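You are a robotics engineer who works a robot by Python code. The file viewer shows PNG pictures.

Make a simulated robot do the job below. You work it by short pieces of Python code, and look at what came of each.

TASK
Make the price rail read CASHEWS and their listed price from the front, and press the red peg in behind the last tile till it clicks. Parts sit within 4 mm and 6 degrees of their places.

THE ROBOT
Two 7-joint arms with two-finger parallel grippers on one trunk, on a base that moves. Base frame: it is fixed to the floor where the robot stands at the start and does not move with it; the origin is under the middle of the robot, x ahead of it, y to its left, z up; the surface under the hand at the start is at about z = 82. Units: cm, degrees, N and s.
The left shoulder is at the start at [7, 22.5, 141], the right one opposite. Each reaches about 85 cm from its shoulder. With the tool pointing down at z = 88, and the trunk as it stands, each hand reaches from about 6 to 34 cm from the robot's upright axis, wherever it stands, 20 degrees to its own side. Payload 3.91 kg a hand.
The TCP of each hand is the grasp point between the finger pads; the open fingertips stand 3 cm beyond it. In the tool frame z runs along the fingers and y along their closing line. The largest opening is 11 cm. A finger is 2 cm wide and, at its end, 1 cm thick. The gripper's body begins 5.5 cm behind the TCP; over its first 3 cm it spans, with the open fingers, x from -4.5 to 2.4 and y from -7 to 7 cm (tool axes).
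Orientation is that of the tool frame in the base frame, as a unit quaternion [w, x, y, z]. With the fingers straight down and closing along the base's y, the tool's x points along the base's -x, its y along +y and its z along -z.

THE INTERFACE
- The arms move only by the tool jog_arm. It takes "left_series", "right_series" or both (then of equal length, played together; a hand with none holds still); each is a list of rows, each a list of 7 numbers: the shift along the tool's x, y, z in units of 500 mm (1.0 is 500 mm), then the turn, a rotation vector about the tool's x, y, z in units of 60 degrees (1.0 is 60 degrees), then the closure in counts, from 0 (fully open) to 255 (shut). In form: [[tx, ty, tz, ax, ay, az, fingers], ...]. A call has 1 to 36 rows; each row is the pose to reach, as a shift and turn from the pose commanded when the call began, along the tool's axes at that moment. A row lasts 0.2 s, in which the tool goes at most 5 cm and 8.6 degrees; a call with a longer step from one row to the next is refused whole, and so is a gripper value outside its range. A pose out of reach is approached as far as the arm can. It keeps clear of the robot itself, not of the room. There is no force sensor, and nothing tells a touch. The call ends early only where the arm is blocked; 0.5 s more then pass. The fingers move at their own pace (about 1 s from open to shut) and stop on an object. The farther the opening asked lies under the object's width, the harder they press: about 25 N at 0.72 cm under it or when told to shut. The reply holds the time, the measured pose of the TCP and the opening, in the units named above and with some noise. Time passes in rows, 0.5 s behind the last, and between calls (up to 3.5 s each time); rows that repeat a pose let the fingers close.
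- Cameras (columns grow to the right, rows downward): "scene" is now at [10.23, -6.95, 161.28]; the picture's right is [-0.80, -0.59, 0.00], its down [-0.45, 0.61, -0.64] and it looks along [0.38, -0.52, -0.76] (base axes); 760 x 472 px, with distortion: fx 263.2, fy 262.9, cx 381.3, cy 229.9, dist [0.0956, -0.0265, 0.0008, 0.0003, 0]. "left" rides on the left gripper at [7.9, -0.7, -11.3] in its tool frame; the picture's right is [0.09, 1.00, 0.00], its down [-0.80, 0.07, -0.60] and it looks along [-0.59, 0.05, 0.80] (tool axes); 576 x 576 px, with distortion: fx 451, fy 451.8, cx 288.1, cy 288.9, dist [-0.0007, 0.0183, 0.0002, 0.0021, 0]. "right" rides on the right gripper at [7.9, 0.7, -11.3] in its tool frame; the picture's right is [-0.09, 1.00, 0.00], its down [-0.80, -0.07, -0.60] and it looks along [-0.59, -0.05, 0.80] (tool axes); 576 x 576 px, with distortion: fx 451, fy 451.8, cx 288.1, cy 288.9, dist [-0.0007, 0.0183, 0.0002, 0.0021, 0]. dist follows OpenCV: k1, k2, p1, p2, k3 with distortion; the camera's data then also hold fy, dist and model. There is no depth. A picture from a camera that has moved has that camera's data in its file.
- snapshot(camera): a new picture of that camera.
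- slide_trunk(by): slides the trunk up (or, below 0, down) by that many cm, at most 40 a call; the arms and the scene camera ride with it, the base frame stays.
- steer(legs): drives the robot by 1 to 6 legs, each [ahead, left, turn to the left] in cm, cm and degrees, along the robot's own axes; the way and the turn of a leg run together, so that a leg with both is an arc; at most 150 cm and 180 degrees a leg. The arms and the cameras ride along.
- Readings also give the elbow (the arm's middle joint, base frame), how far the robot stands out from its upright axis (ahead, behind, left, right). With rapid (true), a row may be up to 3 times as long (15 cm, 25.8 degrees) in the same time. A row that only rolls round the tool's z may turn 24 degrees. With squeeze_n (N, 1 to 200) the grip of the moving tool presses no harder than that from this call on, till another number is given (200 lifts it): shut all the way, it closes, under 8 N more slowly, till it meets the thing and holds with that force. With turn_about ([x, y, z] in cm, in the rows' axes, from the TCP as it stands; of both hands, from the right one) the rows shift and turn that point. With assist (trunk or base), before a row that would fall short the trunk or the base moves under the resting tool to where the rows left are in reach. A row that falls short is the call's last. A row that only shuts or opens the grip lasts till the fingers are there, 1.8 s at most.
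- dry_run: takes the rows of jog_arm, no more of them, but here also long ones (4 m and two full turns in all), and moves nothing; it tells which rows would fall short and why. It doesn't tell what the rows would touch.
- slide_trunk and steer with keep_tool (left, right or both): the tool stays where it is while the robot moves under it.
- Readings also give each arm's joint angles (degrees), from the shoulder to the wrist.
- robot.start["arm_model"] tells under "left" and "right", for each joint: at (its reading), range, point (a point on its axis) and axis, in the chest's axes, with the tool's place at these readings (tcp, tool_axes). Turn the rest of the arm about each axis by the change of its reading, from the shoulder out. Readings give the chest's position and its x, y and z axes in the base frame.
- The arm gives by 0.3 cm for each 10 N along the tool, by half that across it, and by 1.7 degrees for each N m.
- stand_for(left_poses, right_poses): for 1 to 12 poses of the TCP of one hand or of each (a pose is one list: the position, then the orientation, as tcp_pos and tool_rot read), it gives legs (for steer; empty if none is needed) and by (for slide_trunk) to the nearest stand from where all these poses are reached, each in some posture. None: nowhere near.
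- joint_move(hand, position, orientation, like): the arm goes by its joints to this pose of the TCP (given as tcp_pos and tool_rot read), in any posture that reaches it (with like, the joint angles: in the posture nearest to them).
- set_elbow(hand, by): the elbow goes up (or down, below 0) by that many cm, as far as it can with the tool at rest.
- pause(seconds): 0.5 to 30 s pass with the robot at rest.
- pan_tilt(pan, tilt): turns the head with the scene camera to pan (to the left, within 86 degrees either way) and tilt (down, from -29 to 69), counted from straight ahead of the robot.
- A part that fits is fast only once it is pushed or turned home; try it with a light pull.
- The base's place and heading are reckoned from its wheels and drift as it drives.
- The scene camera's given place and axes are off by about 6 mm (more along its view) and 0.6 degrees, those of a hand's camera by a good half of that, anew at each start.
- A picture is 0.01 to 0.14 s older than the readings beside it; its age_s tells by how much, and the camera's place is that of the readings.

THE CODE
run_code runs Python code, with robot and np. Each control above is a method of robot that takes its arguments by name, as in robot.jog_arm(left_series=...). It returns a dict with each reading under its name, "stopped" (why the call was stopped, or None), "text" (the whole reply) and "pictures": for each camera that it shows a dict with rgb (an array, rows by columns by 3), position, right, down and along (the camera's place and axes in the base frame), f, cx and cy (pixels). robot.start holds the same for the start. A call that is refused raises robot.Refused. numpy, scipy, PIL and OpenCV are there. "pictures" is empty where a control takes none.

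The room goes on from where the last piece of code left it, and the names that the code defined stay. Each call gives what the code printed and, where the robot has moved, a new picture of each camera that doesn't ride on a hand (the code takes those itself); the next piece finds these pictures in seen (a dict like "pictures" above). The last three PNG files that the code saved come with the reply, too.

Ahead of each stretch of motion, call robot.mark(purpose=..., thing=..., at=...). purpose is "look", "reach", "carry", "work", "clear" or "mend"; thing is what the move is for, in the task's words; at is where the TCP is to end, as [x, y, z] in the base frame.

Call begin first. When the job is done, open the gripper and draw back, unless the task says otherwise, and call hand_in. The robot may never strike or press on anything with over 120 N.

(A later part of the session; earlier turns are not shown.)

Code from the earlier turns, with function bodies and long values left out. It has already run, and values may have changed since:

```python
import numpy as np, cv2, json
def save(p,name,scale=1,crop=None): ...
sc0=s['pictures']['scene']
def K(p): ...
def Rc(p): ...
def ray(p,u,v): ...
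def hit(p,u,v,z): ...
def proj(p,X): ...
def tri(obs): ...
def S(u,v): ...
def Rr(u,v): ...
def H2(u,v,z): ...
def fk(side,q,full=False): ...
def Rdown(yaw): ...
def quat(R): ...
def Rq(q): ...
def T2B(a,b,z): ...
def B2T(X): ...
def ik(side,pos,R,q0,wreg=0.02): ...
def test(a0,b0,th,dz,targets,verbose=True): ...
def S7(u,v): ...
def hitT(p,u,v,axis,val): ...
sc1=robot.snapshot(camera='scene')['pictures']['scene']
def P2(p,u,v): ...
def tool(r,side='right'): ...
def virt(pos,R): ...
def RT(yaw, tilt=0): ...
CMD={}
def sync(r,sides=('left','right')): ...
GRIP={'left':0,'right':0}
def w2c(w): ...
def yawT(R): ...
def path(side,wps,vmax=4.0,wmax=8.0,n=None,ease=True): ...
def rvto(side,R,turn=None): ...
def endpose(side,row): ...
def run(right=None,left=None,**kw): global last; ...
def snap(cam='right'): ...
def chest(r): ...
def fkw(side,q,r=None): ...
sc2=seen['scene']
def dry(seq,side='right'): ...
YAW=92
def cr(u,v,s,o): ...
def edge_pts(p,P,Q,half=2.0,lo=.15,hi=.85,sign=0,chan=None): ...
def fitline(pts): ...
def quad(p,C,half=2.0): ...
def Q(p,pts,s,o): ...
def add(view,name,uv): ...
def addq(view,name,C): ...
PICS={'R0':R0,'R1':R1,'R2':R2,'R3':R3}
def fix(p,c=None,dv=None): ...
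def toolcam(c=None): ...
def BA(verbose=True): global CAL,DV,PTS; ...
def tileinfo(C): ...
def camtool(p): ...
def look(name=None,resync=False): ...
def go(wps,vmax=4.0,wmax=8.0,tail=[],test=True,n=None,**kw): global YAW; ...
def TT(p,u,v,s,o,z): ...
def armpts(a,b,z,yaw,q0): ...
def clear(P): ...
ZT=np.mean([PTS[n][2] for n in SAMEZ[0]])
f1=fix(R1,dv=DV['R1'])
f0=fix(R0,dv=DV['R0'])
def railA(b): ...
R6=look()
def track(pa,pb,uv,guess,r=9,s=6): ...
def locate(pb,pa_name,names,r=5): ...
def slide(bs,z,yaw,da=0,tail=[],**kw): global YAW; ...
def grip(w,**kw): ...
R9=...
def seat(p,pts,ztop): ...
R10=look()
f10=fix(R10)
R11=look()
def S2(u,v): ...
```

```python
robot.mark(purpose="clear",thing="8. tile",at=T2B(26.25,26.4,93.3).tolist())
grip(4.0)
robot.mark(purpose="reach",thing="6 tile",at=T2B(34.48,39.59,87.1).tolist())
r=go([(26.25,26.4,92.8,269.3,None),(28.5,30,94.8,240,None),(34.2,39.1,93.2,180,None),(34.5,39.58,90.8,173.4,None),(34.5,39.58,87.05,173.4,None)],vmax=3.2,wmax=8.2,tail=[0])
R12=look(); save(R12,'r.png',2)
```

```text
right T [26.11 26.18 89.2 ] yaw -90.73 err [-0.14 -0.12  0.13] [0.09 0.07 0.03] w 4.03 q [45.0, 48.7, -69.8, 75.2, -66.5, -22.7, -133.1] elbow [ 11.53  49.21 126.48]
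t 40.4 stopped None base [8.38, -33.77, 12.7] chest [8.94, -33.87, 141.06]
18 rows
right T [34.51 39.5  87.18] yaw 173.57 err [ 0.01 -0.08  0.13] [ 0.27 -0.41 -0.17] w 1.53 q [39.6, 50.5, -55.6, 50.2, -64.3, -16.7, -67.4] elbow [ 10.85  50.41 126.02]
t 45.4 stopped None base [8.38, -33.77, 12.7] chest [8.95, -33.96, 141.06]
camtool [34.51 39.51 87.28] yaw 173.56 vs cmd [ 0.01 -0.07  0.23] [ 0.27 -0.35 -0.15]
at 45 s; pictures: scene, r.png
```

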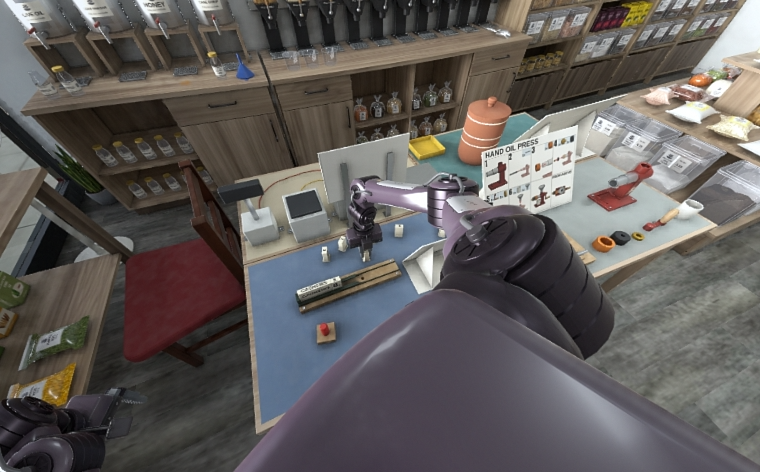

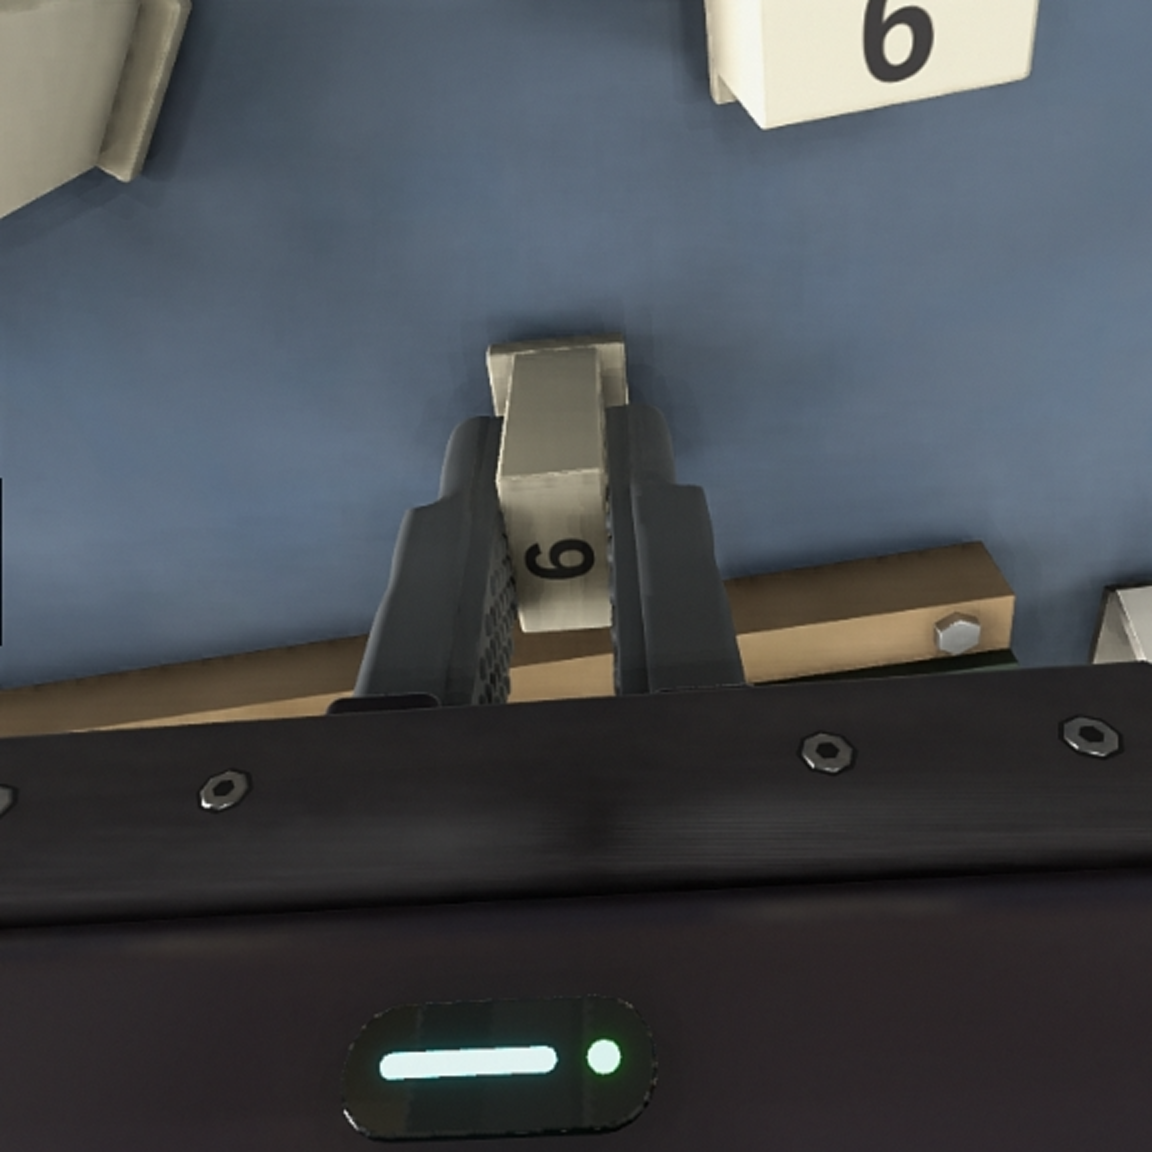

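```python
seat(R12,[(497,478),(605,467),(611,626),(522,633)],87.22-87.14)
robot.mark(purpose="carry",thing="6 tile",at=T2B(railA(29.4),29.4,89.2).tolist())
r=go([(34.5,39.55,89.6,172,None),(32,38.6,92.3,145,None),(railA(37.6)+0.1,37.65,91.8,96,None),(railA(37.6),37.6,90.4,89.3,None),(railA(37.6),37.6,89.03,89.3,None)],vmax=2.2,wmax=8.2)
R13=look(); save(R13,'r.png',2)
```

```text
in tool  [[ 1.5  -0.76  0.08]
 [ 1.53  0.83  0.08]
 [-1.47  0.71  0.08]
 [-1.48 -0.78  0.08]] centre [ 0.02 -0.    0.08]
15 rows
right T [26.15 37.61 89.34] yaw 89.43 err [0.05 0.01 0.31] [-0.35 -0.11 -0.13] w 1.53 q [18.8, 58.0, -38.1, 79.4, -68.5, -26.5, 30.5] elbow [  5.81  56.17 125.56]
t 48.9 stopped None base [8.38, -33.77, 12.6] chest [8.93, -33.96, 140.97]
camtool [26.04 37.63 89.34] yaw 89.38 vs cmd [-0.06  0.03  0.31] [-0.21  0.04 -0.08]
at 49 s; pictures: scene, r.png
```

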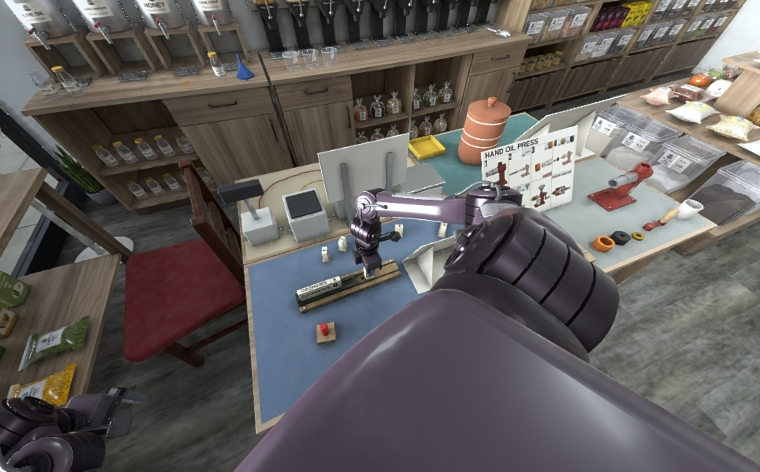

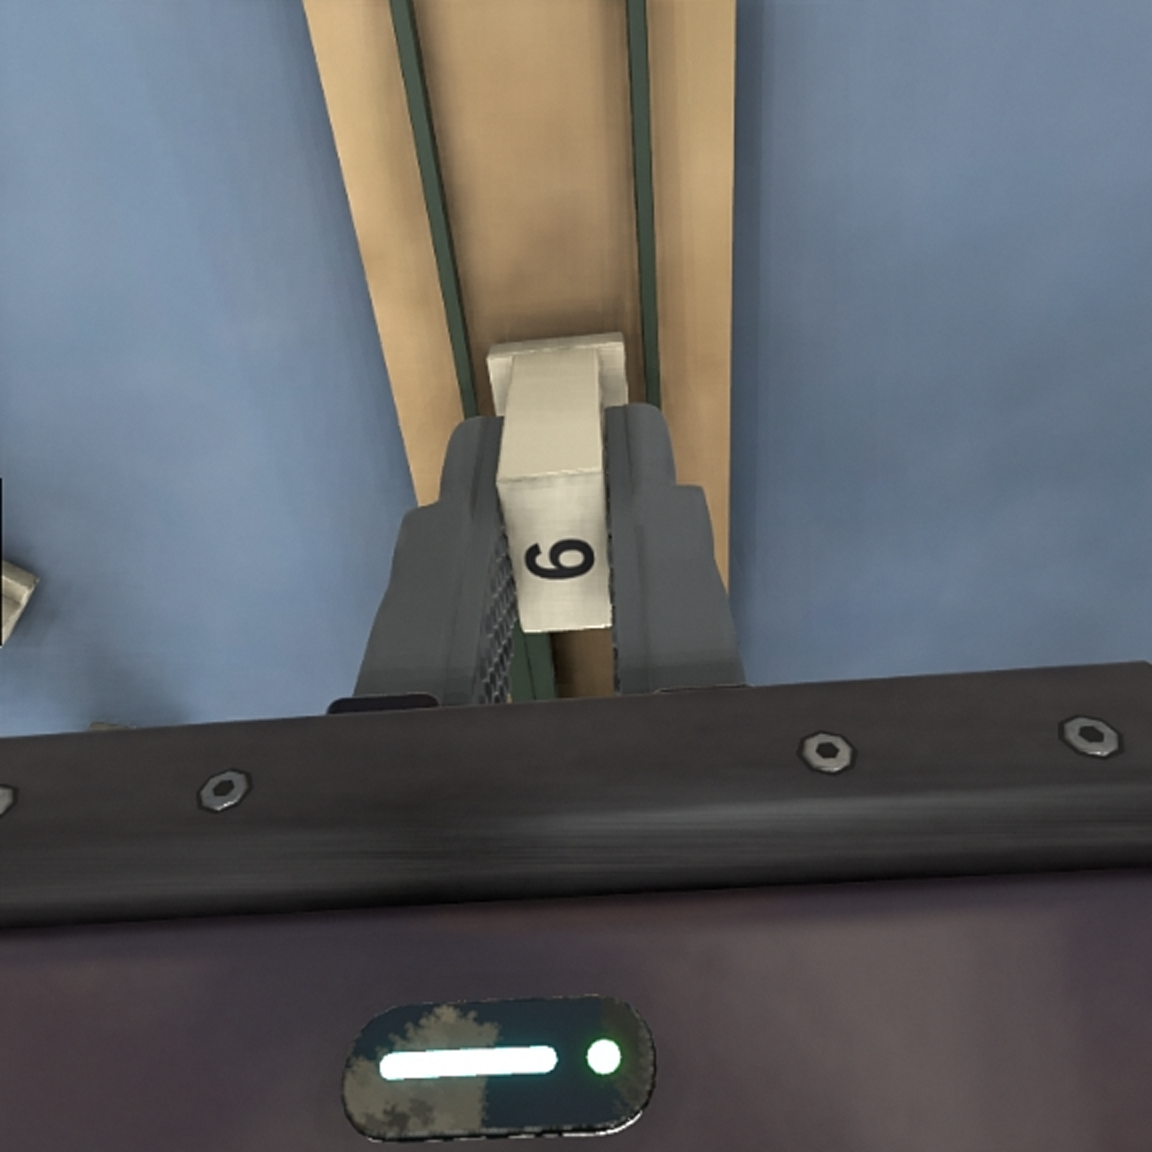

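```python
def railw(p,L,Rr_,zt):
    tc=toolcam(); out=[]
    for P,Q_ in (L,Rr_):
        pts=edge_pts(p,cr(*P,2,(0,0)),cr(*Q_,2,(0,0)),half=3,lo=0.05,hi=.95,chan=[1,0,-1])
        X=np.array([hit(tc,u,v,zt) for u,v in pts]); k=np.polyfit(X[:,0],X[:,1],1); out.append((np.polyval(k,4.0),np.degrees(k[0])))
    print('edges',np.round(out,3).tolist(),'width %.3f centre %.3f'%(out[1][0]-out[0][0],(out[1][0]+out[0][0])/2))
railw(R6,((299,0),(412,490)),((742,0),(734,480)),5.0)
railw(R10,((308,0),(420,490)),((743,0),(736,480)),5.0)
railw(R11,((304,0),(419,490)),((742,0),(735,480)),5.0)
railw(R13,((304,0),(415,490)),((736,0),(730,480)),5.0)
```

```text
edges [[-3.352, 0.063], [3.414, -0.004]] width 6.766 centre 0.031
edges [[-3.228, 0.084], [3.444, 0.062]] width 6.672 centre 0.108
edges [[-3.275, -0.08], [3.41, -0.048]] width 6.685 centre 0.068
edges [[-3.295, 0.177], [3.328, 0.115]] width 6.623 centre 0.017
at 49 s; pictures: none, as the robot has not moved
```

```python
robot.mark(purpose="work",thing="6 tile, slid along the rail up to the 8.",at=T2B(railA(29.4),29.4,89.2).tolist())
r=slide([37.3,36.6,35.8,35.0,34.1,33.1,31.9,30.8,30.0,29.5,29.22],88.85,89.3,da=0.0)
R14=look(); save(R14,'r.png',2)
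railw(R14,((304,0),(415,490)),((736,0),(730,480)),5.0)
```

```text
right T [26.18 29.5  89.18] yaw 89.43 err [-0.03  0.28  0.33] [-0.25 -0.04 -0.13] w 1.53 q [27.0, 46.9, -41.2, 74.8, -72.9, -34.3, 35.1] elbow [  7.47  51.06 122.63]
t 51.4 stopped None base [8.38, -33.77, 12.6] chest [8.88, -33.91, 141.03]
camtool [26.13 29.49 89.28] yaw 89.38 vs cmd [-0.08  0.27  0.43] [-0.32  0.09 -0.08]
edges [[-3.315, 0.22], [3.375, 0.16]] width 6.690 centre 0.030
at 51 s; pictures: scene, r.png
```

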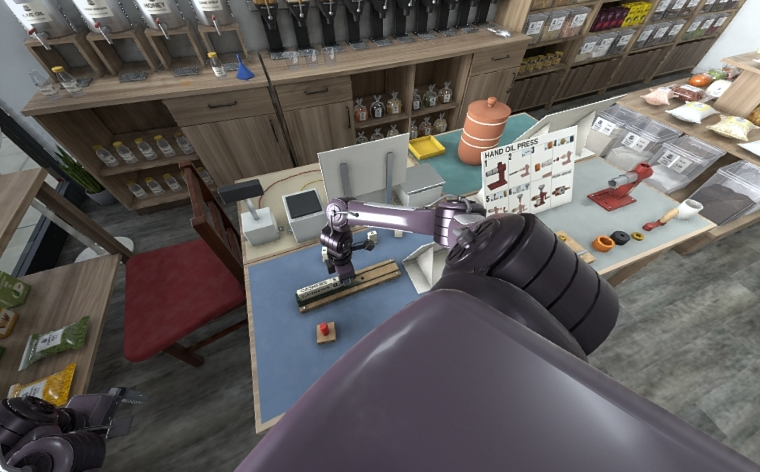

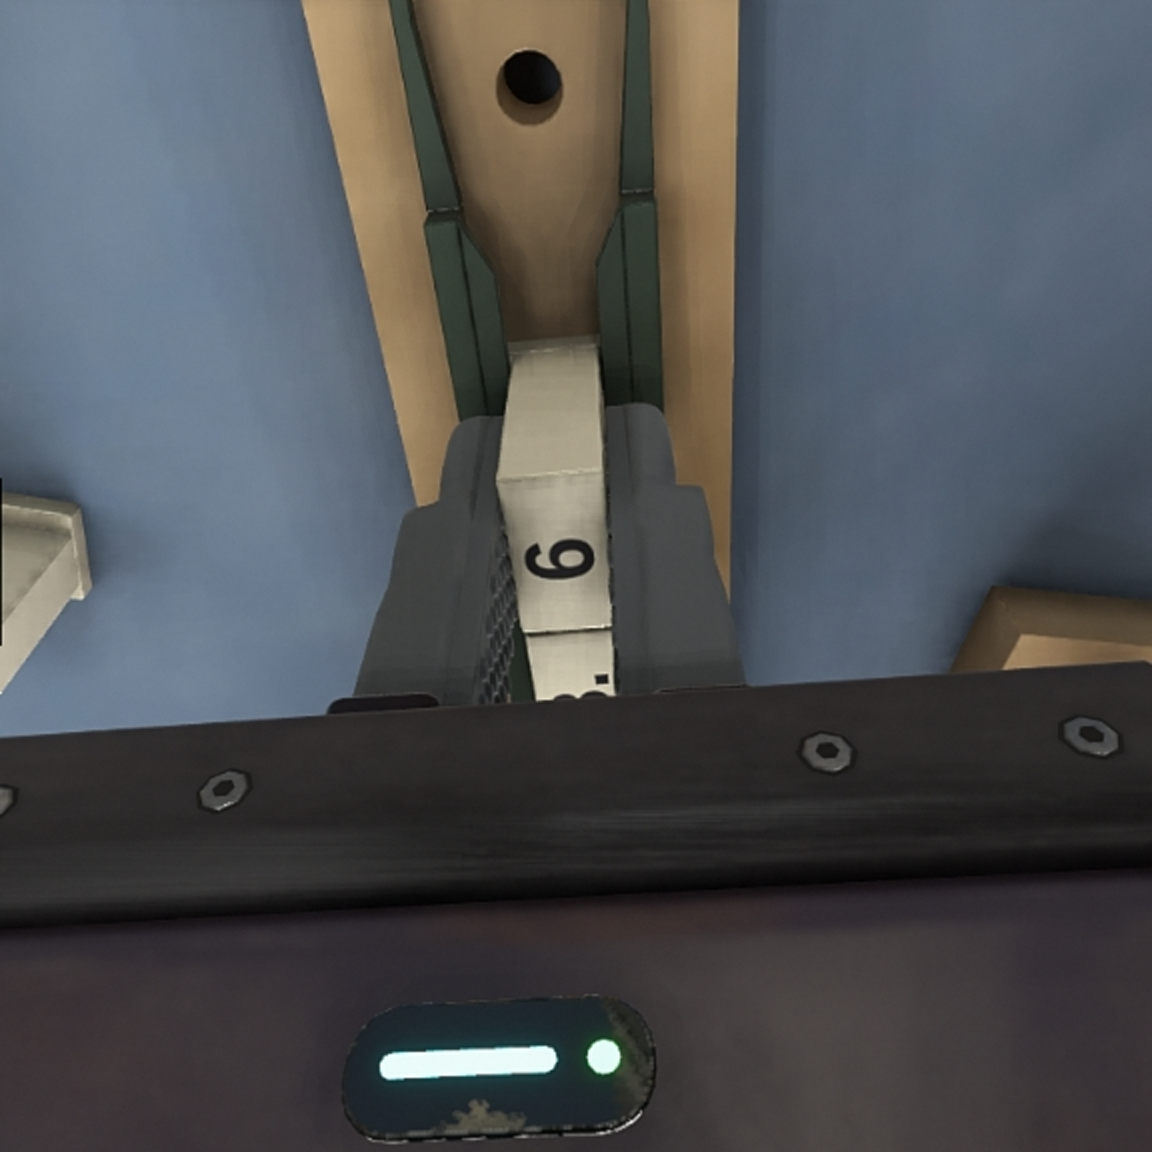

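```python
PICS['R14']=R14
f14=fix(R14); print('hole',TT(f14,530,87,2,(0,0),84.0),'0 foot',TT(f14,81,505,2,(0,0),82.02),TT(f14,92,588,2,(0,0),82.02))
def go(wps,vmax=4.0,wmax=8.0,tail=[],test=True,n=None,only_dry=False,**kw):
    global YAW
    W=[(T2B(*w[:3]),rvto('right',RT(w[3],w[5] if len(w)>5 else 0),w[3]-YAW),None if w[4] is None else w2c(w[4])) for w in wps]
    rows=path('right',W,vmax,wmax,n=n)
    for w in tail: rows.append(rows[-1][:6]+[rows[-1][6] if w is None else w2c(w)])
    if test:
        d=robot.dry_run(right_series=rows)['text']
        if only_dry: print(len(rows),d); return d.startswith('every')
        if not d.startswith('every'): print('NOT RUN',d); return None
    print(len(rows),'rows'); r=run(right=rows,**kw); YAW=wps[-1][3]; return r
wps=[(26.2,29.3,92.7,89.3,None,0),(29.5,28.6,94.6,110,None,4),(39.4,26.5,92.8,158,None,11.5),(40.05,26.35,90.6,163.2,None,12),(40.05,26.35,86.95,163.2,None,12)]
print('camera outer point',B2T(T2B(40.05,26.35,87.1)+RT(163.2,12)@np.array([11,0.7,-12])),B2T(T2B(40.05,26.35,87.1)+RT(163.2,12)@np.array([9.6,0.7,-10])))
if go(wps,only_dry=True):
    robot.mark(purpose="clear",thing="6 tile",at=T2B(26.2,29.4,93).tolist())
    grip(4.0)
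    robot.mark(purpose="reach",thing="0 tile",at=T2B(40.05,26.35,87.1).tolist())
    r=go(wps,vmax=3.2,wmax=8.0,tail=[0])
    R15=look(); save(R15,'r.png',2)
```

```text
hole [26.   35.26 84.  ] 0 foot [38.15 27.24 82.02] [38.95 24.79 82.02]
camera outer point [ 47.76  29.41 101.12] [46.85 29.13 98.88]
14 every row is in reach
right T [26.24 29.23 88.98] yaw 89.43 err [0.04 0.01 0.13] [-0.25 -0.04 -0.13] w 4.02 q [27.0, 46.7, -41.4, 74.6, -72.6, -34.4, 35.0] elbow [  7.77  50.78 122.43]
t 52.5 stopped None base [8.38, -33.77, 12.7] chest [8.88, -33.85, 141.03]
15 rows
right T [39.97 26.34 87.14] yaw 163.33 err [-0.08 -0.01  0.19] [ 0.13 -0.16 -0.12] w 1.53 q [55.0, 33.4, -76.7, 39.0, -53.7, -20.3, -46.7] elbow [ 13.6   40.43 126.14]
t 56.5 stopped None base [8.38, -33.77, 12.6] chest [8.88, -33.89, 141.02]
camtool [39.89 26.43 87.14] yaw 163.36 vs cmd [-0.16  0.08  0.19] [ 0.15 -0.26 -0.16]
at 57 s; pictures: scene, r.png
```

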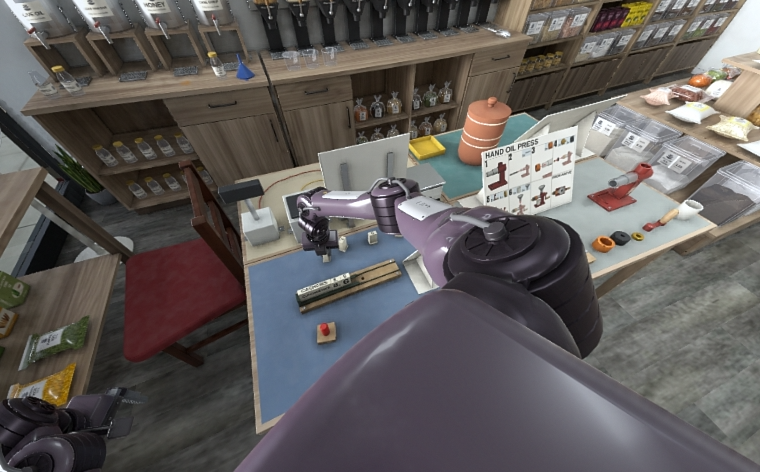

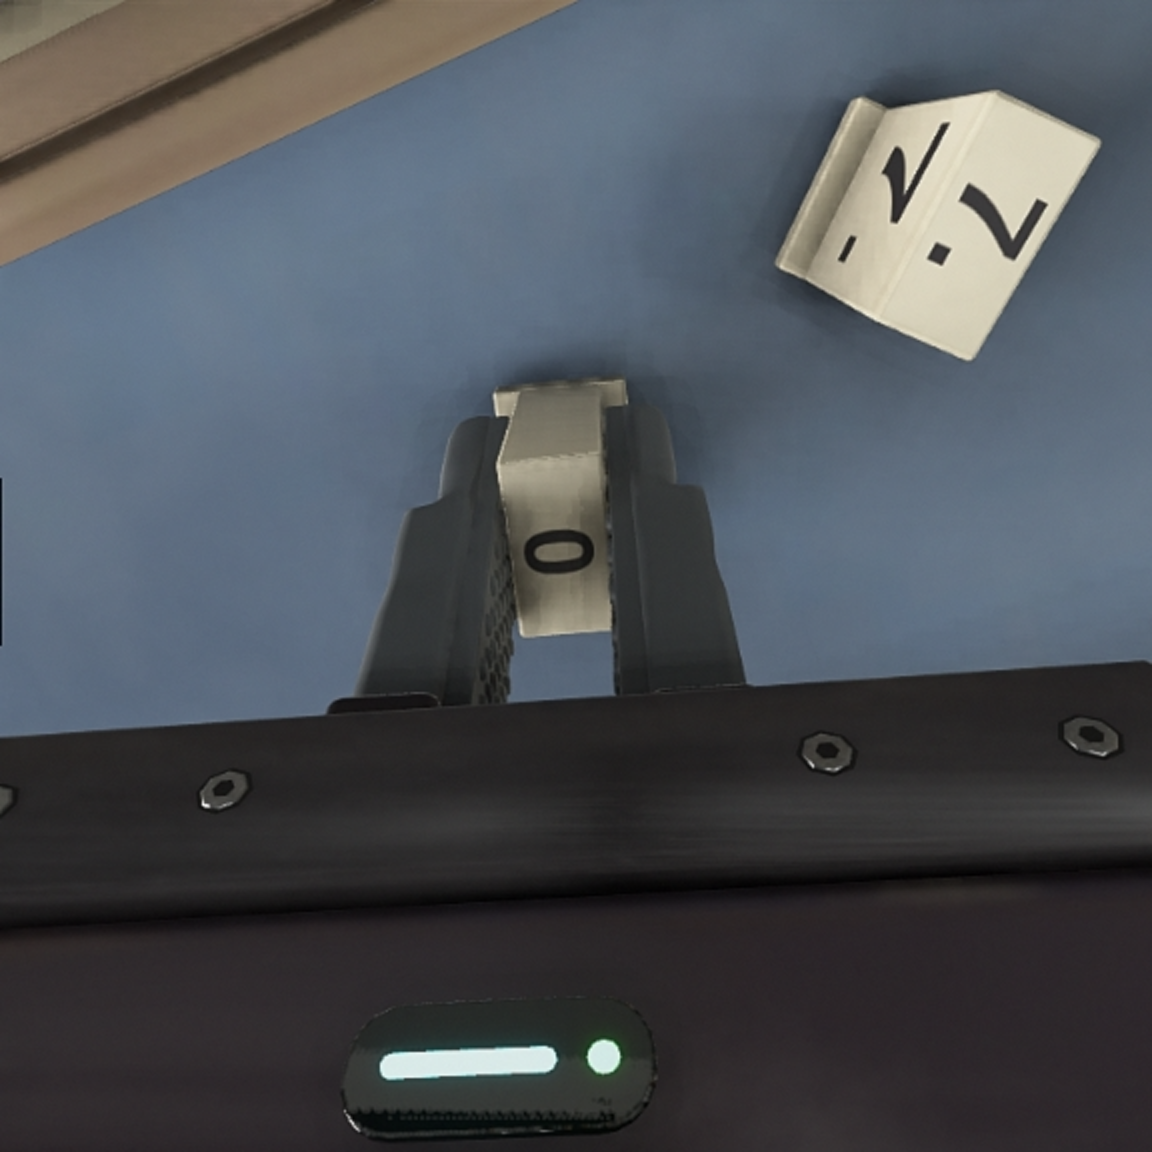

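```python
f15=fix(R15); pos,R=camtool(R15)
C=np.array([hit(f15,*cr(u,v,2,(0,0)),87.14) for u,v in [(497,464),(605,453),(611,630),(522,638)]]); print(B2T(C)); print('offset in level tool axes',RT(163.3).T@(C.mean(0)-pos))
robot.mark(purpose="carry",thing="0 tile",at=T2B(railA(32.4),32.4,89.15).tolist())
r=go([(40.0,26.35,89.6,162,None,11.9),(36,29.5,93.0,142,None,11.8),(railA(37.6)+0.5,37.5,92.2,95,None,11.8),(railA(37.6),37.7,90.3,89.3,None,11.8),(railA(37.6),37.7,88.82,89.3,None,11.8)],vmax=2.6,wmax=8.0)
R16=look(); save(R16,'r.png',2)
```

```text
[[41.67 26.16 87.14]
 [41.24 27.71 87.14]
 [38.45 26.74 87.14]
 [38.84 25.34 87.14]]
offset in level tool axes [ 0.17  0.01 -0.  ]
14 rows
right T [26.01 37.69 89.17] yaw 89.50 err [-0.09 -0.01  0.35] [-0.01  0.12 -0.2 ] w 1.53 q [35.1, 55.5, -59.2, 76.0, -73.5, -31.6, 41.4] elbow [  9.08  53.22 126.38]
t 59.7 stopped None base [8.38, -33.77, 12.6] chest [8.87, -33.84, 141.1]
camtool [26.04 37.72 89.13] yaw 89.38 vs cmd [-0.06  0.02  0.31] [ 0.02  0.03 -0.08]
at 60 s; pictures: scene, r.png
```

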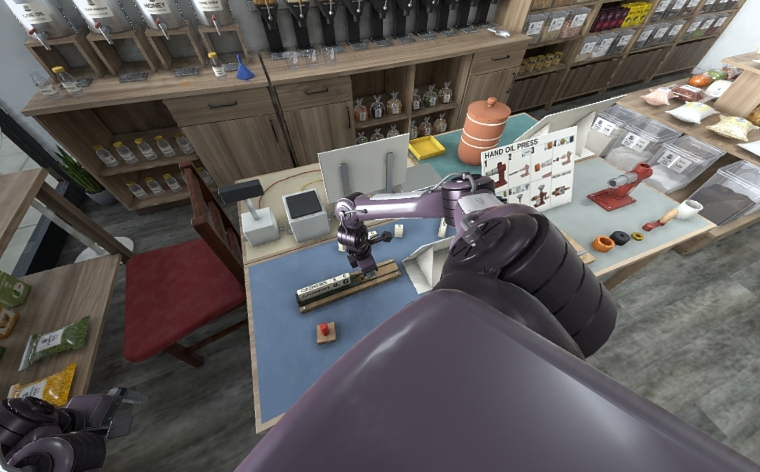

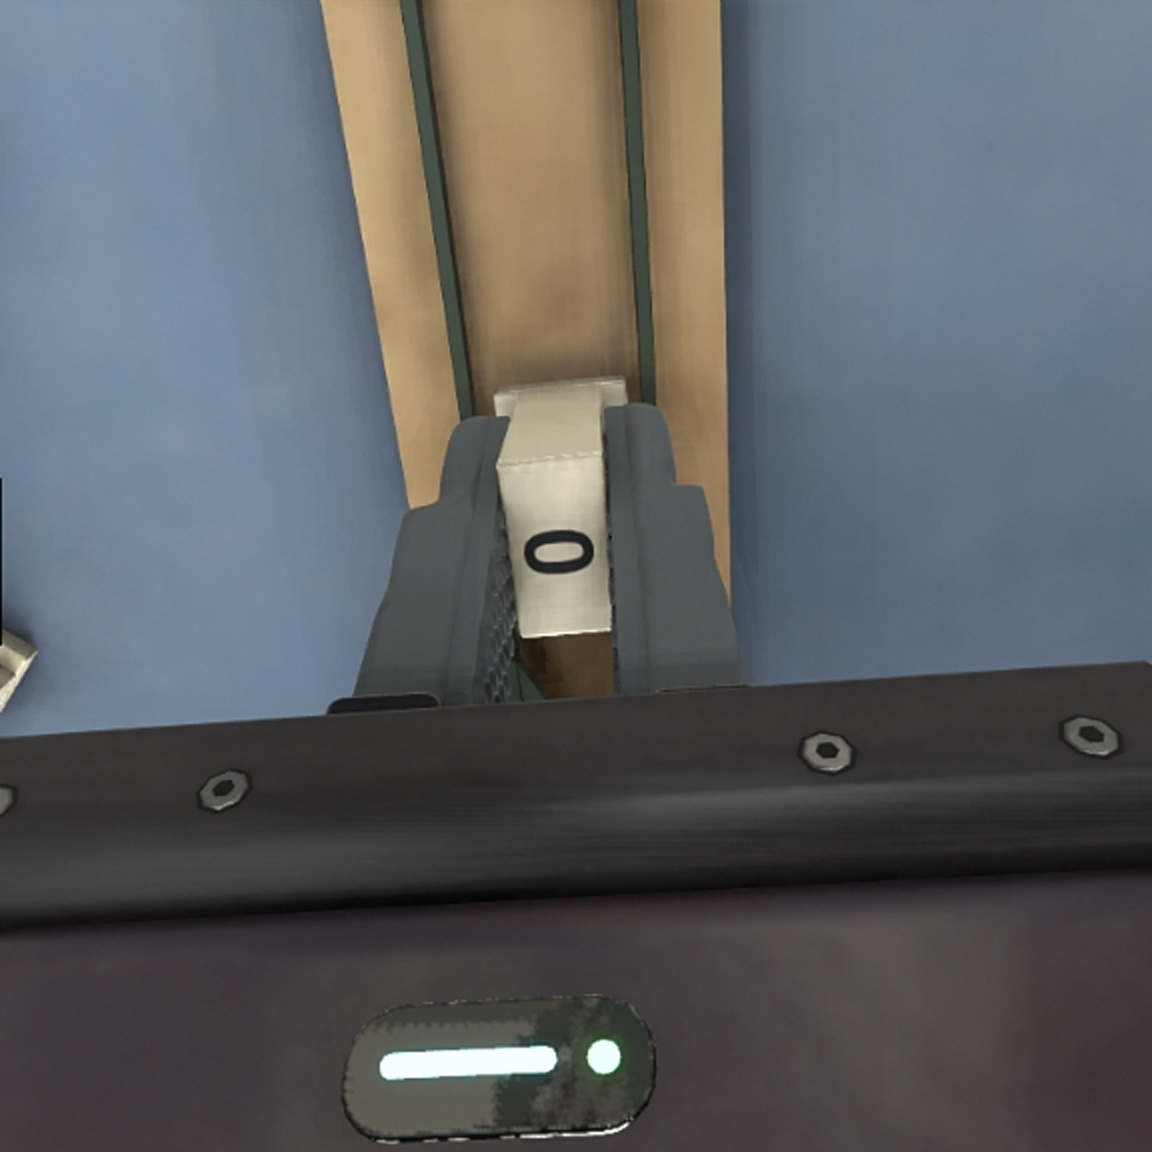

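```python
def slide(bs,z,yaw,da=0,tilt=0,**kw):
    global YAW
    p0,R0_=CMD['right']; rv=rvto('right',RT(yaw,tilt),0); rows=[]
    for b in bs: rows.append([float(x) for x in (*(R0_.T@(T2B(railA(b)+da,b,z)-p0)/50),*(rv/60),GRIP['right'])])
    d=robot.dry_run(right_series=rows)['text']
    if not d.startswith('every'): print('NOT RUN',d); return None
    YAW=yaw; return run(right=rows,**kw)
robot.mark(purpose="work",thing="0 tile, slid along the rail up to the 6",at=T2B(railA(32.3),32.3,89.15).tolist())
r=slide([37.3,36.6,35.8,35.0,34.2,33.4,32.8,32.35,32.08],88.82,89.3,da=0.02,tilt=11.8)
R17=look(); save(R17,'r.png',2)
```

```text
right T [26.14 32.21 89.15] yaw 89.51 err [-0.05  0.13  0.33] [-0.08  0.21 -0.2 ] w 1.53 q [39.0, 47.5, -59.8, 71.6, -77.5, -35.1, 45.1] elbow [ 10.71  49.21 125.3 ]
t 61.7 stopped None base [8.38, -33.77, 12.6] chest [8.9, -33.84, 141.09]
camtool [26.31 32.38 89.13] yaw 89.45 vs cmd [0.13 0.3  0.31] [-0.08  0.27 -0.14]
at 62 s; pictures: scene, r.png
```

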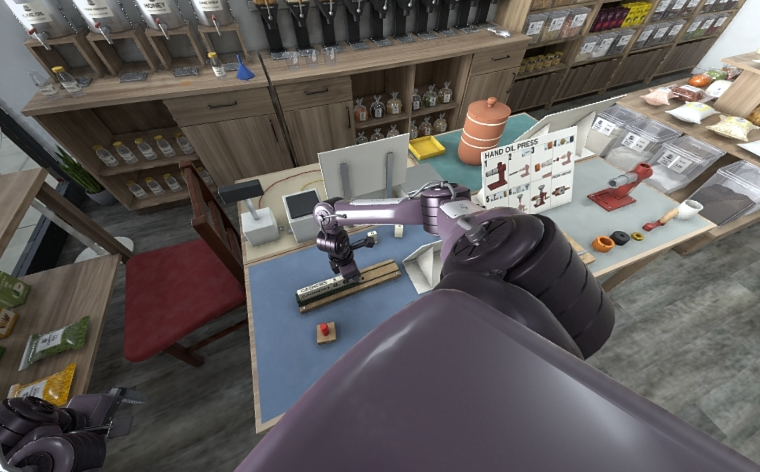

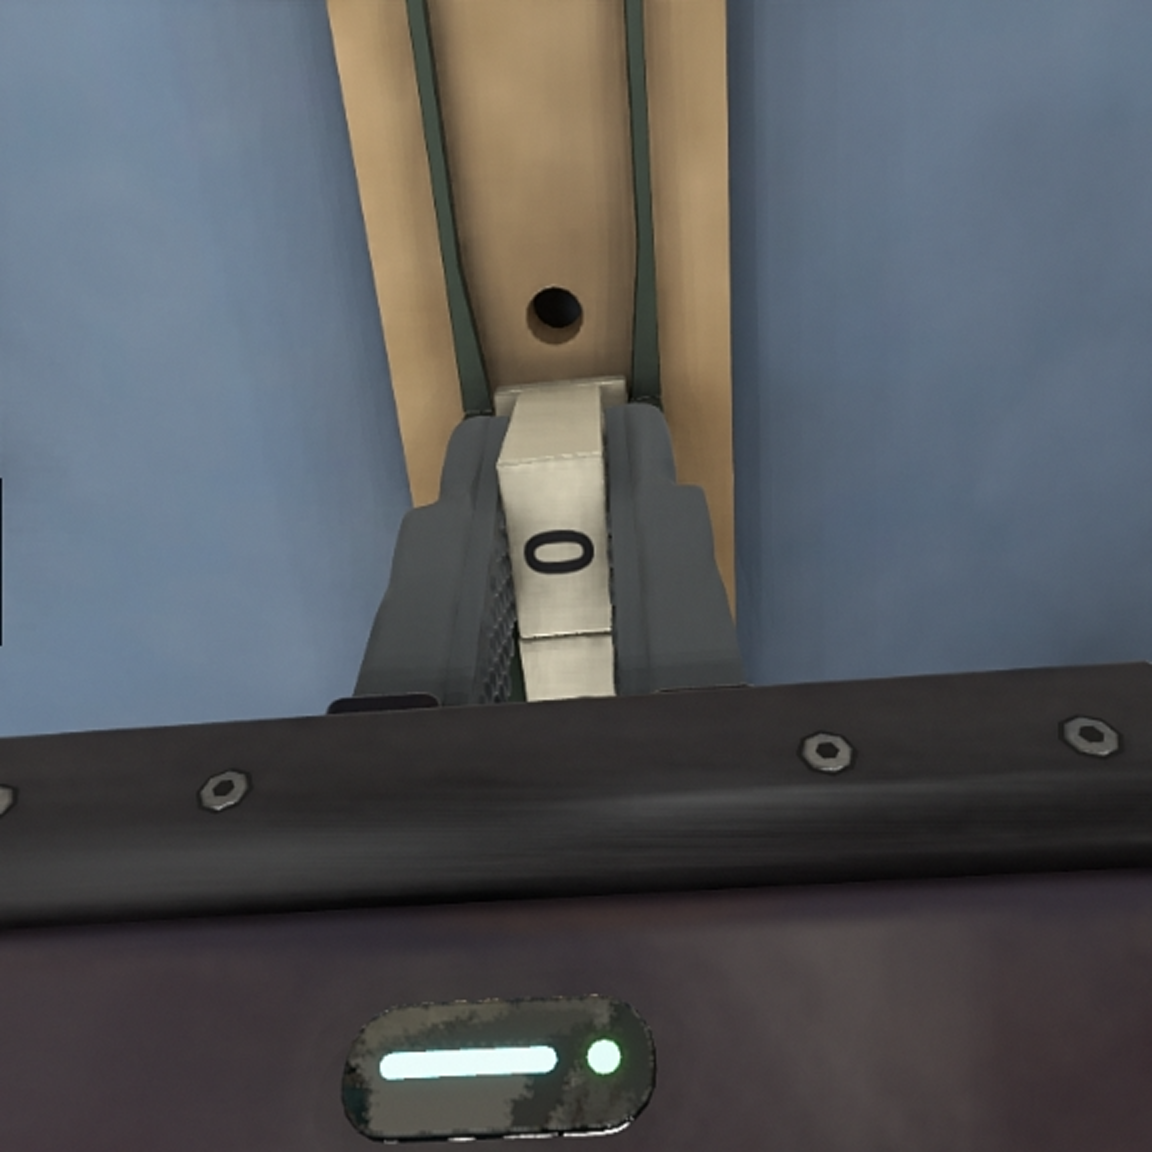

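```python
PICS['R17']=R17
f17=fix(R17); print('hole',TT(f17,555,315,2,(0,0),84.0),'tile end',TT(f17,497,464,2,(0,0),89.14),TT(f17,604,453,2,(0,0),89.14))
X,res=tri([(f0,*cr(1003,357,5,(180,190))),S2(258,722)]); print('peg top',B2T(X),res)
for z in (87.5,88,88.5): print(TT(f0,1003,357,5,(180,190),z))
print('holder top',[TT(f0,u,v,5,(180,190),83.9) for u,v in [(921,97),(1131,192),(805,290)]])
hc=(TT(f0,1131,192,5,(180,190),83.9)+TT(f0,805,290,5,(180,190),83.9))/2; print('holder centre',hc)
wps=[(26.2,32.1,92.8,89.3,None,11),(23.5,29,95,89.3,None,8),(hc[0],hc[1],93.2,89.3,None,0)]
if go(wps,only_dry=True):
    robot.mark(purpose="clear",thing="0 tile",at=T2B(26.2,32.1,93).tolist())
    grip(4.2)
    robot.mark(purpose="reach",thing="red peg",at=T2B(hc[0],hc[1],88.3).tolist())
    r=go(wps,vmax=3.2,wmax=8.0)
    R18=look('R18'); save(R18,'r.png',2)
```

```text
hole [26.25 35.31 84.  ] tile end [27.06 34.01 89.14] [25.47 34.02 89.14]
peg top [14.08 19.31 88.42] [0.08 0.08]
[14.54 18.95 87.5 ]
[14.25 19.14 88.  ]
[13.95 19.32 88.5 ]
holder top [array([11.05, 21.2 , 83.9 ]), array([12.28, 16.31, 83.9 ]), array([15.86, 22.29, 83.9 ])]
holder centre [14.07 19.3  83.9 ]
8 every row is in reach
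right T [26.13 32.07 88.87] yaw 89.51 err [-0.06 -0.01  0.05] [-0.08  0.21 -0.2 ] w 4.23 q [38.9, 47.3, -59.9, 71.6, -77.2, -35.1, 45.2] elbow [ 10.49  49.27 124.9 ]
t 62.8 stopped None base [8.38, -33.76, 12.7] chest [9.01, -33.83, 141.05]
10 rows
right T [14.07 19.3  93.33] yaw 89.43 err [-0.   -0.    0.13] [ 0.07 -0.09 -0.13] w 4.23 q [53.3, 46.7, -84.3, 99.7, -71.4, -27.7, 77.5] elbow [ 13.37  47.08 127.86]
t 65.7 stopped None base [8.38, -33.77, 12.7] chest [8.91, -33.78, 140.89]
camtool [13.92 19.26 93.3 ] yaw 89.34 vs cmd [-0.15 -0.04  0.1 ] [ 0.02 -0.09 -0.04]
at 66 s; pictures: scene, r.png
```

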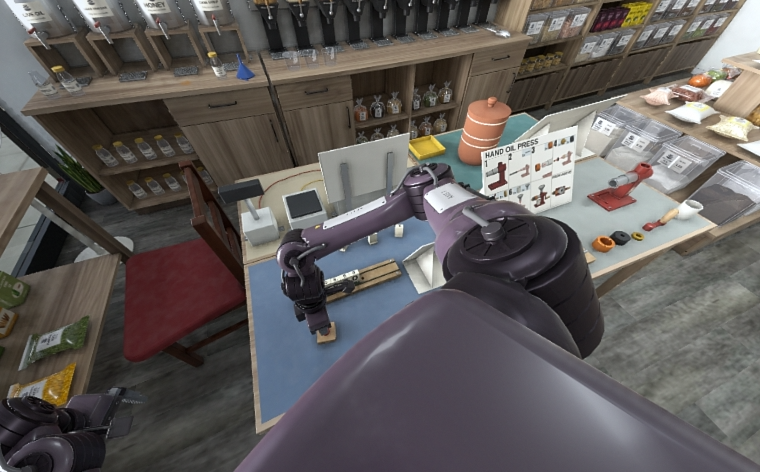

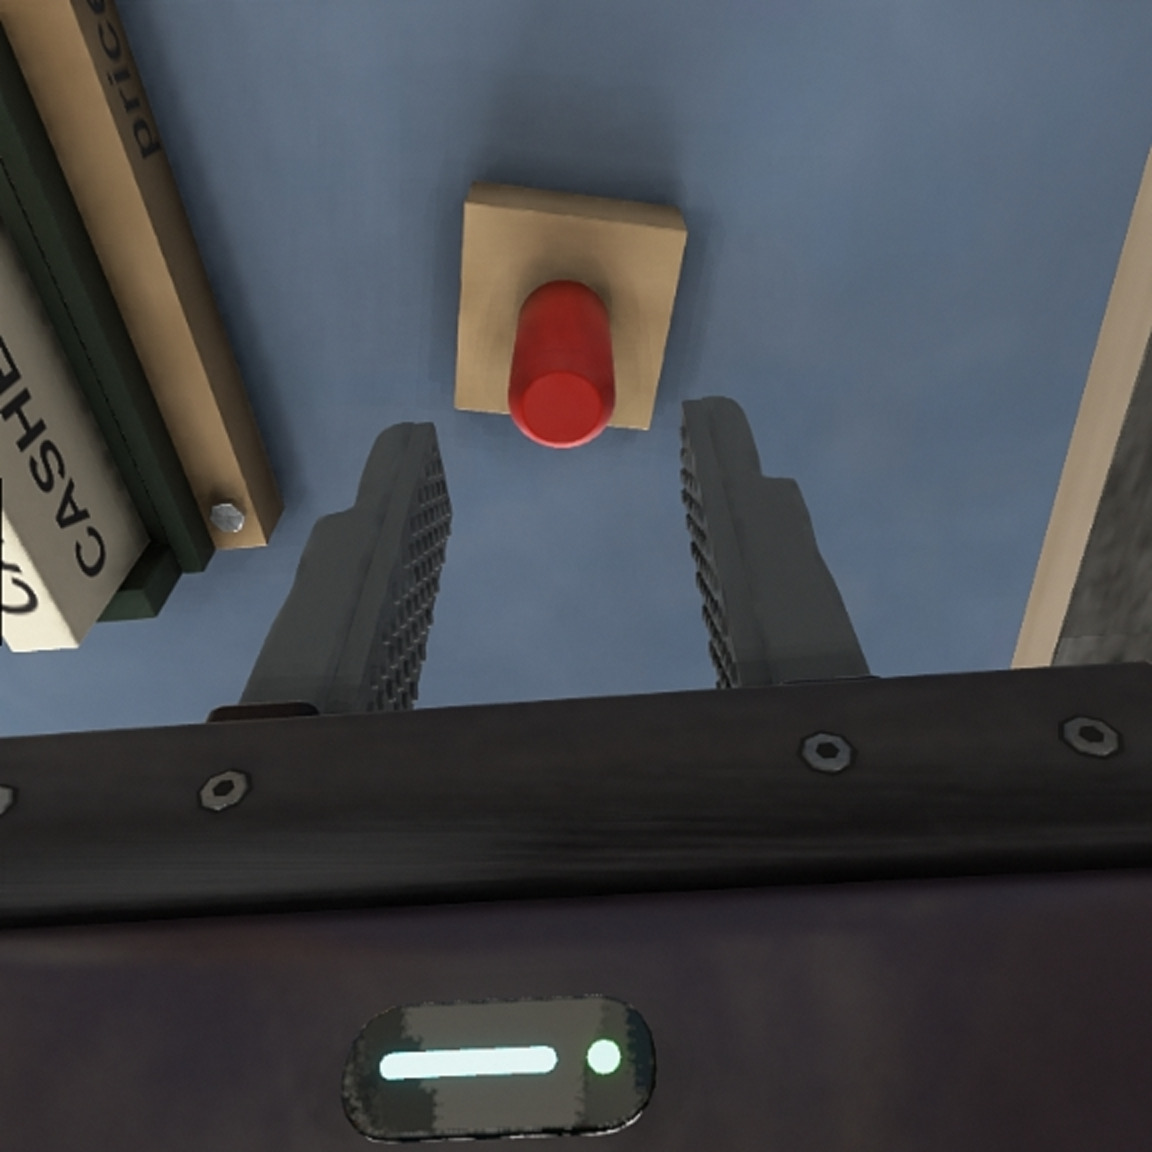

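```python
save(R18,'r1.png',10,(215,80,355,235))
f18=fix(R18); pos18,_=camtool(R18)
Ch=np.array([TT(f18,u,v,2,(0,0),83.9) for u,v in [(466,202),(687,229),(649,430),(455,408)]]); print(Ch,Ch.mean(0),'tool',B2T(pos18))
X,res=tri([(f0,*cr(1003,357,5,(180,190))),(f18,*cr(561,408,2,(0,0)))]); print('peg top',B2T(X),res)
for z in (88,88.3,88.6): print(TT(f18,561,408,2,(0,0),z),TT(f18,509,400,2,(0,0),z-.3),TT(f18,615,400,2,(0,0),z-.3))
print('screw',TT(f18,226,516,2,(0,0),84.25))
```

```text
[[15.76 22.37 83.9 ]
 [10.96 21.28 83.9 ]
 [12.08 16.39 83.9 ]
 [16.91 17.53 83.9 ]] [13.93 19.39 83.9 ] tool [13.92 19.26 93.3 ]
peg top [13.95 19.37 88.44] [0.07 0.07]
[13.97 19.24 88.  ] [15.03 19.38 87.7 ] [12.87 19.15 87.7 ]
[13.95 19.39 88.3 ] [14.99 19.53 88.  ] [12.87 19.3  88.  ]
[13.93 19.53 88.6 ] [14.95 19.67 88.3 ] [12.86 19.44 88.3 ]
screw [23.58 15.21 84.25]
at 66 s; pictures: r1.png
```

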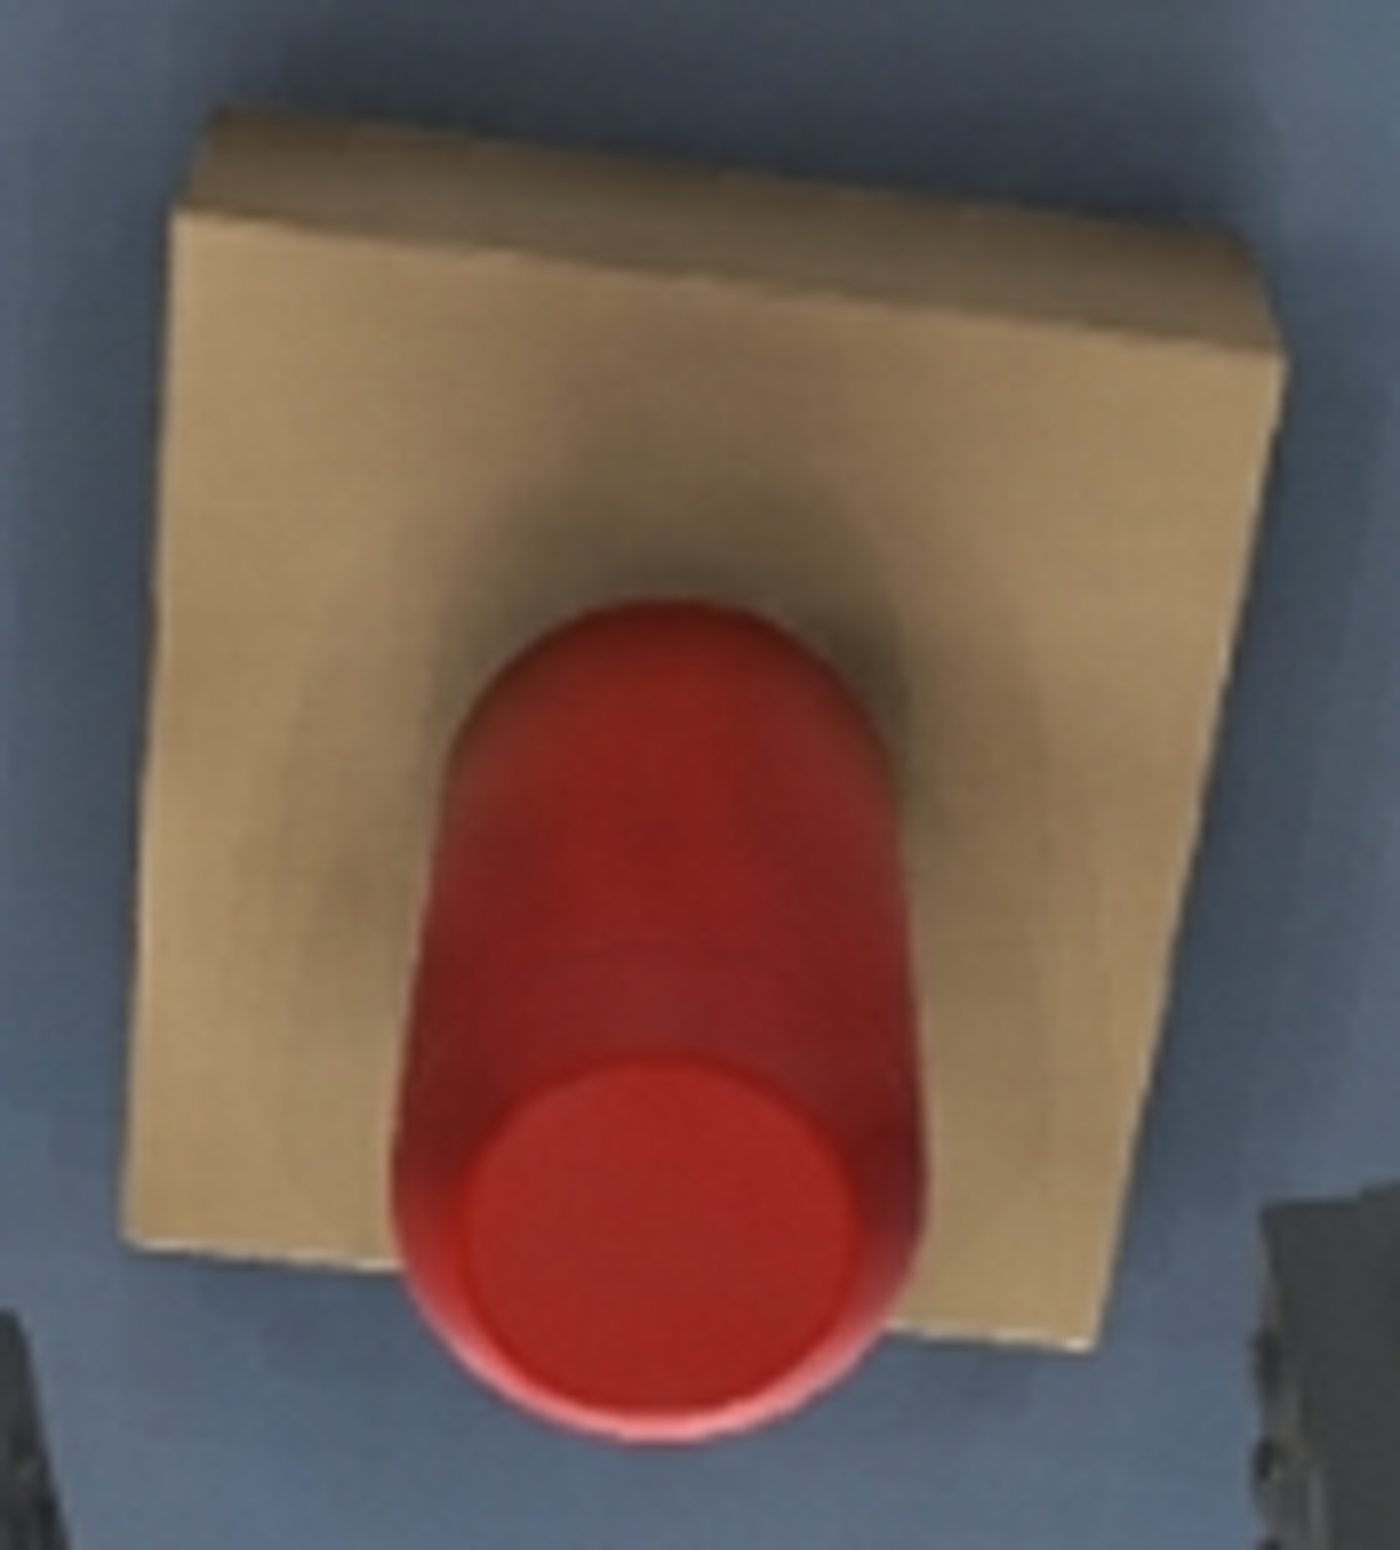

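```python
r=go([(14.08,19.39,88.25,89.3,3.6)],vmax=2.2,tail=[0])
R19=look(); save(R19,'r.png',2)
```

```text
6 rows
right T [14.13 19.26 88.4 ] yaw 89.50 err [ 0.05 -0.13  0.15] [-0.41 -0.02 -0.2 ] w 2.08 q [50.5, 43.6, -87.8, 91.4, -63.2, -27.9, 70.8] elbow [ 12.7   45.95 126.76]
t 67.8 stopped None base [8.38, -33.77, 12.6] chest [8.99, -33.79, 141.1]
camtool [14.18 19.33 88.36] yaw 89.41 vs cmd [ 0.1  -0.06  0.11] [-0.4  -0.06 -0.11]
at 68 s; pictures: scene, r.png
```

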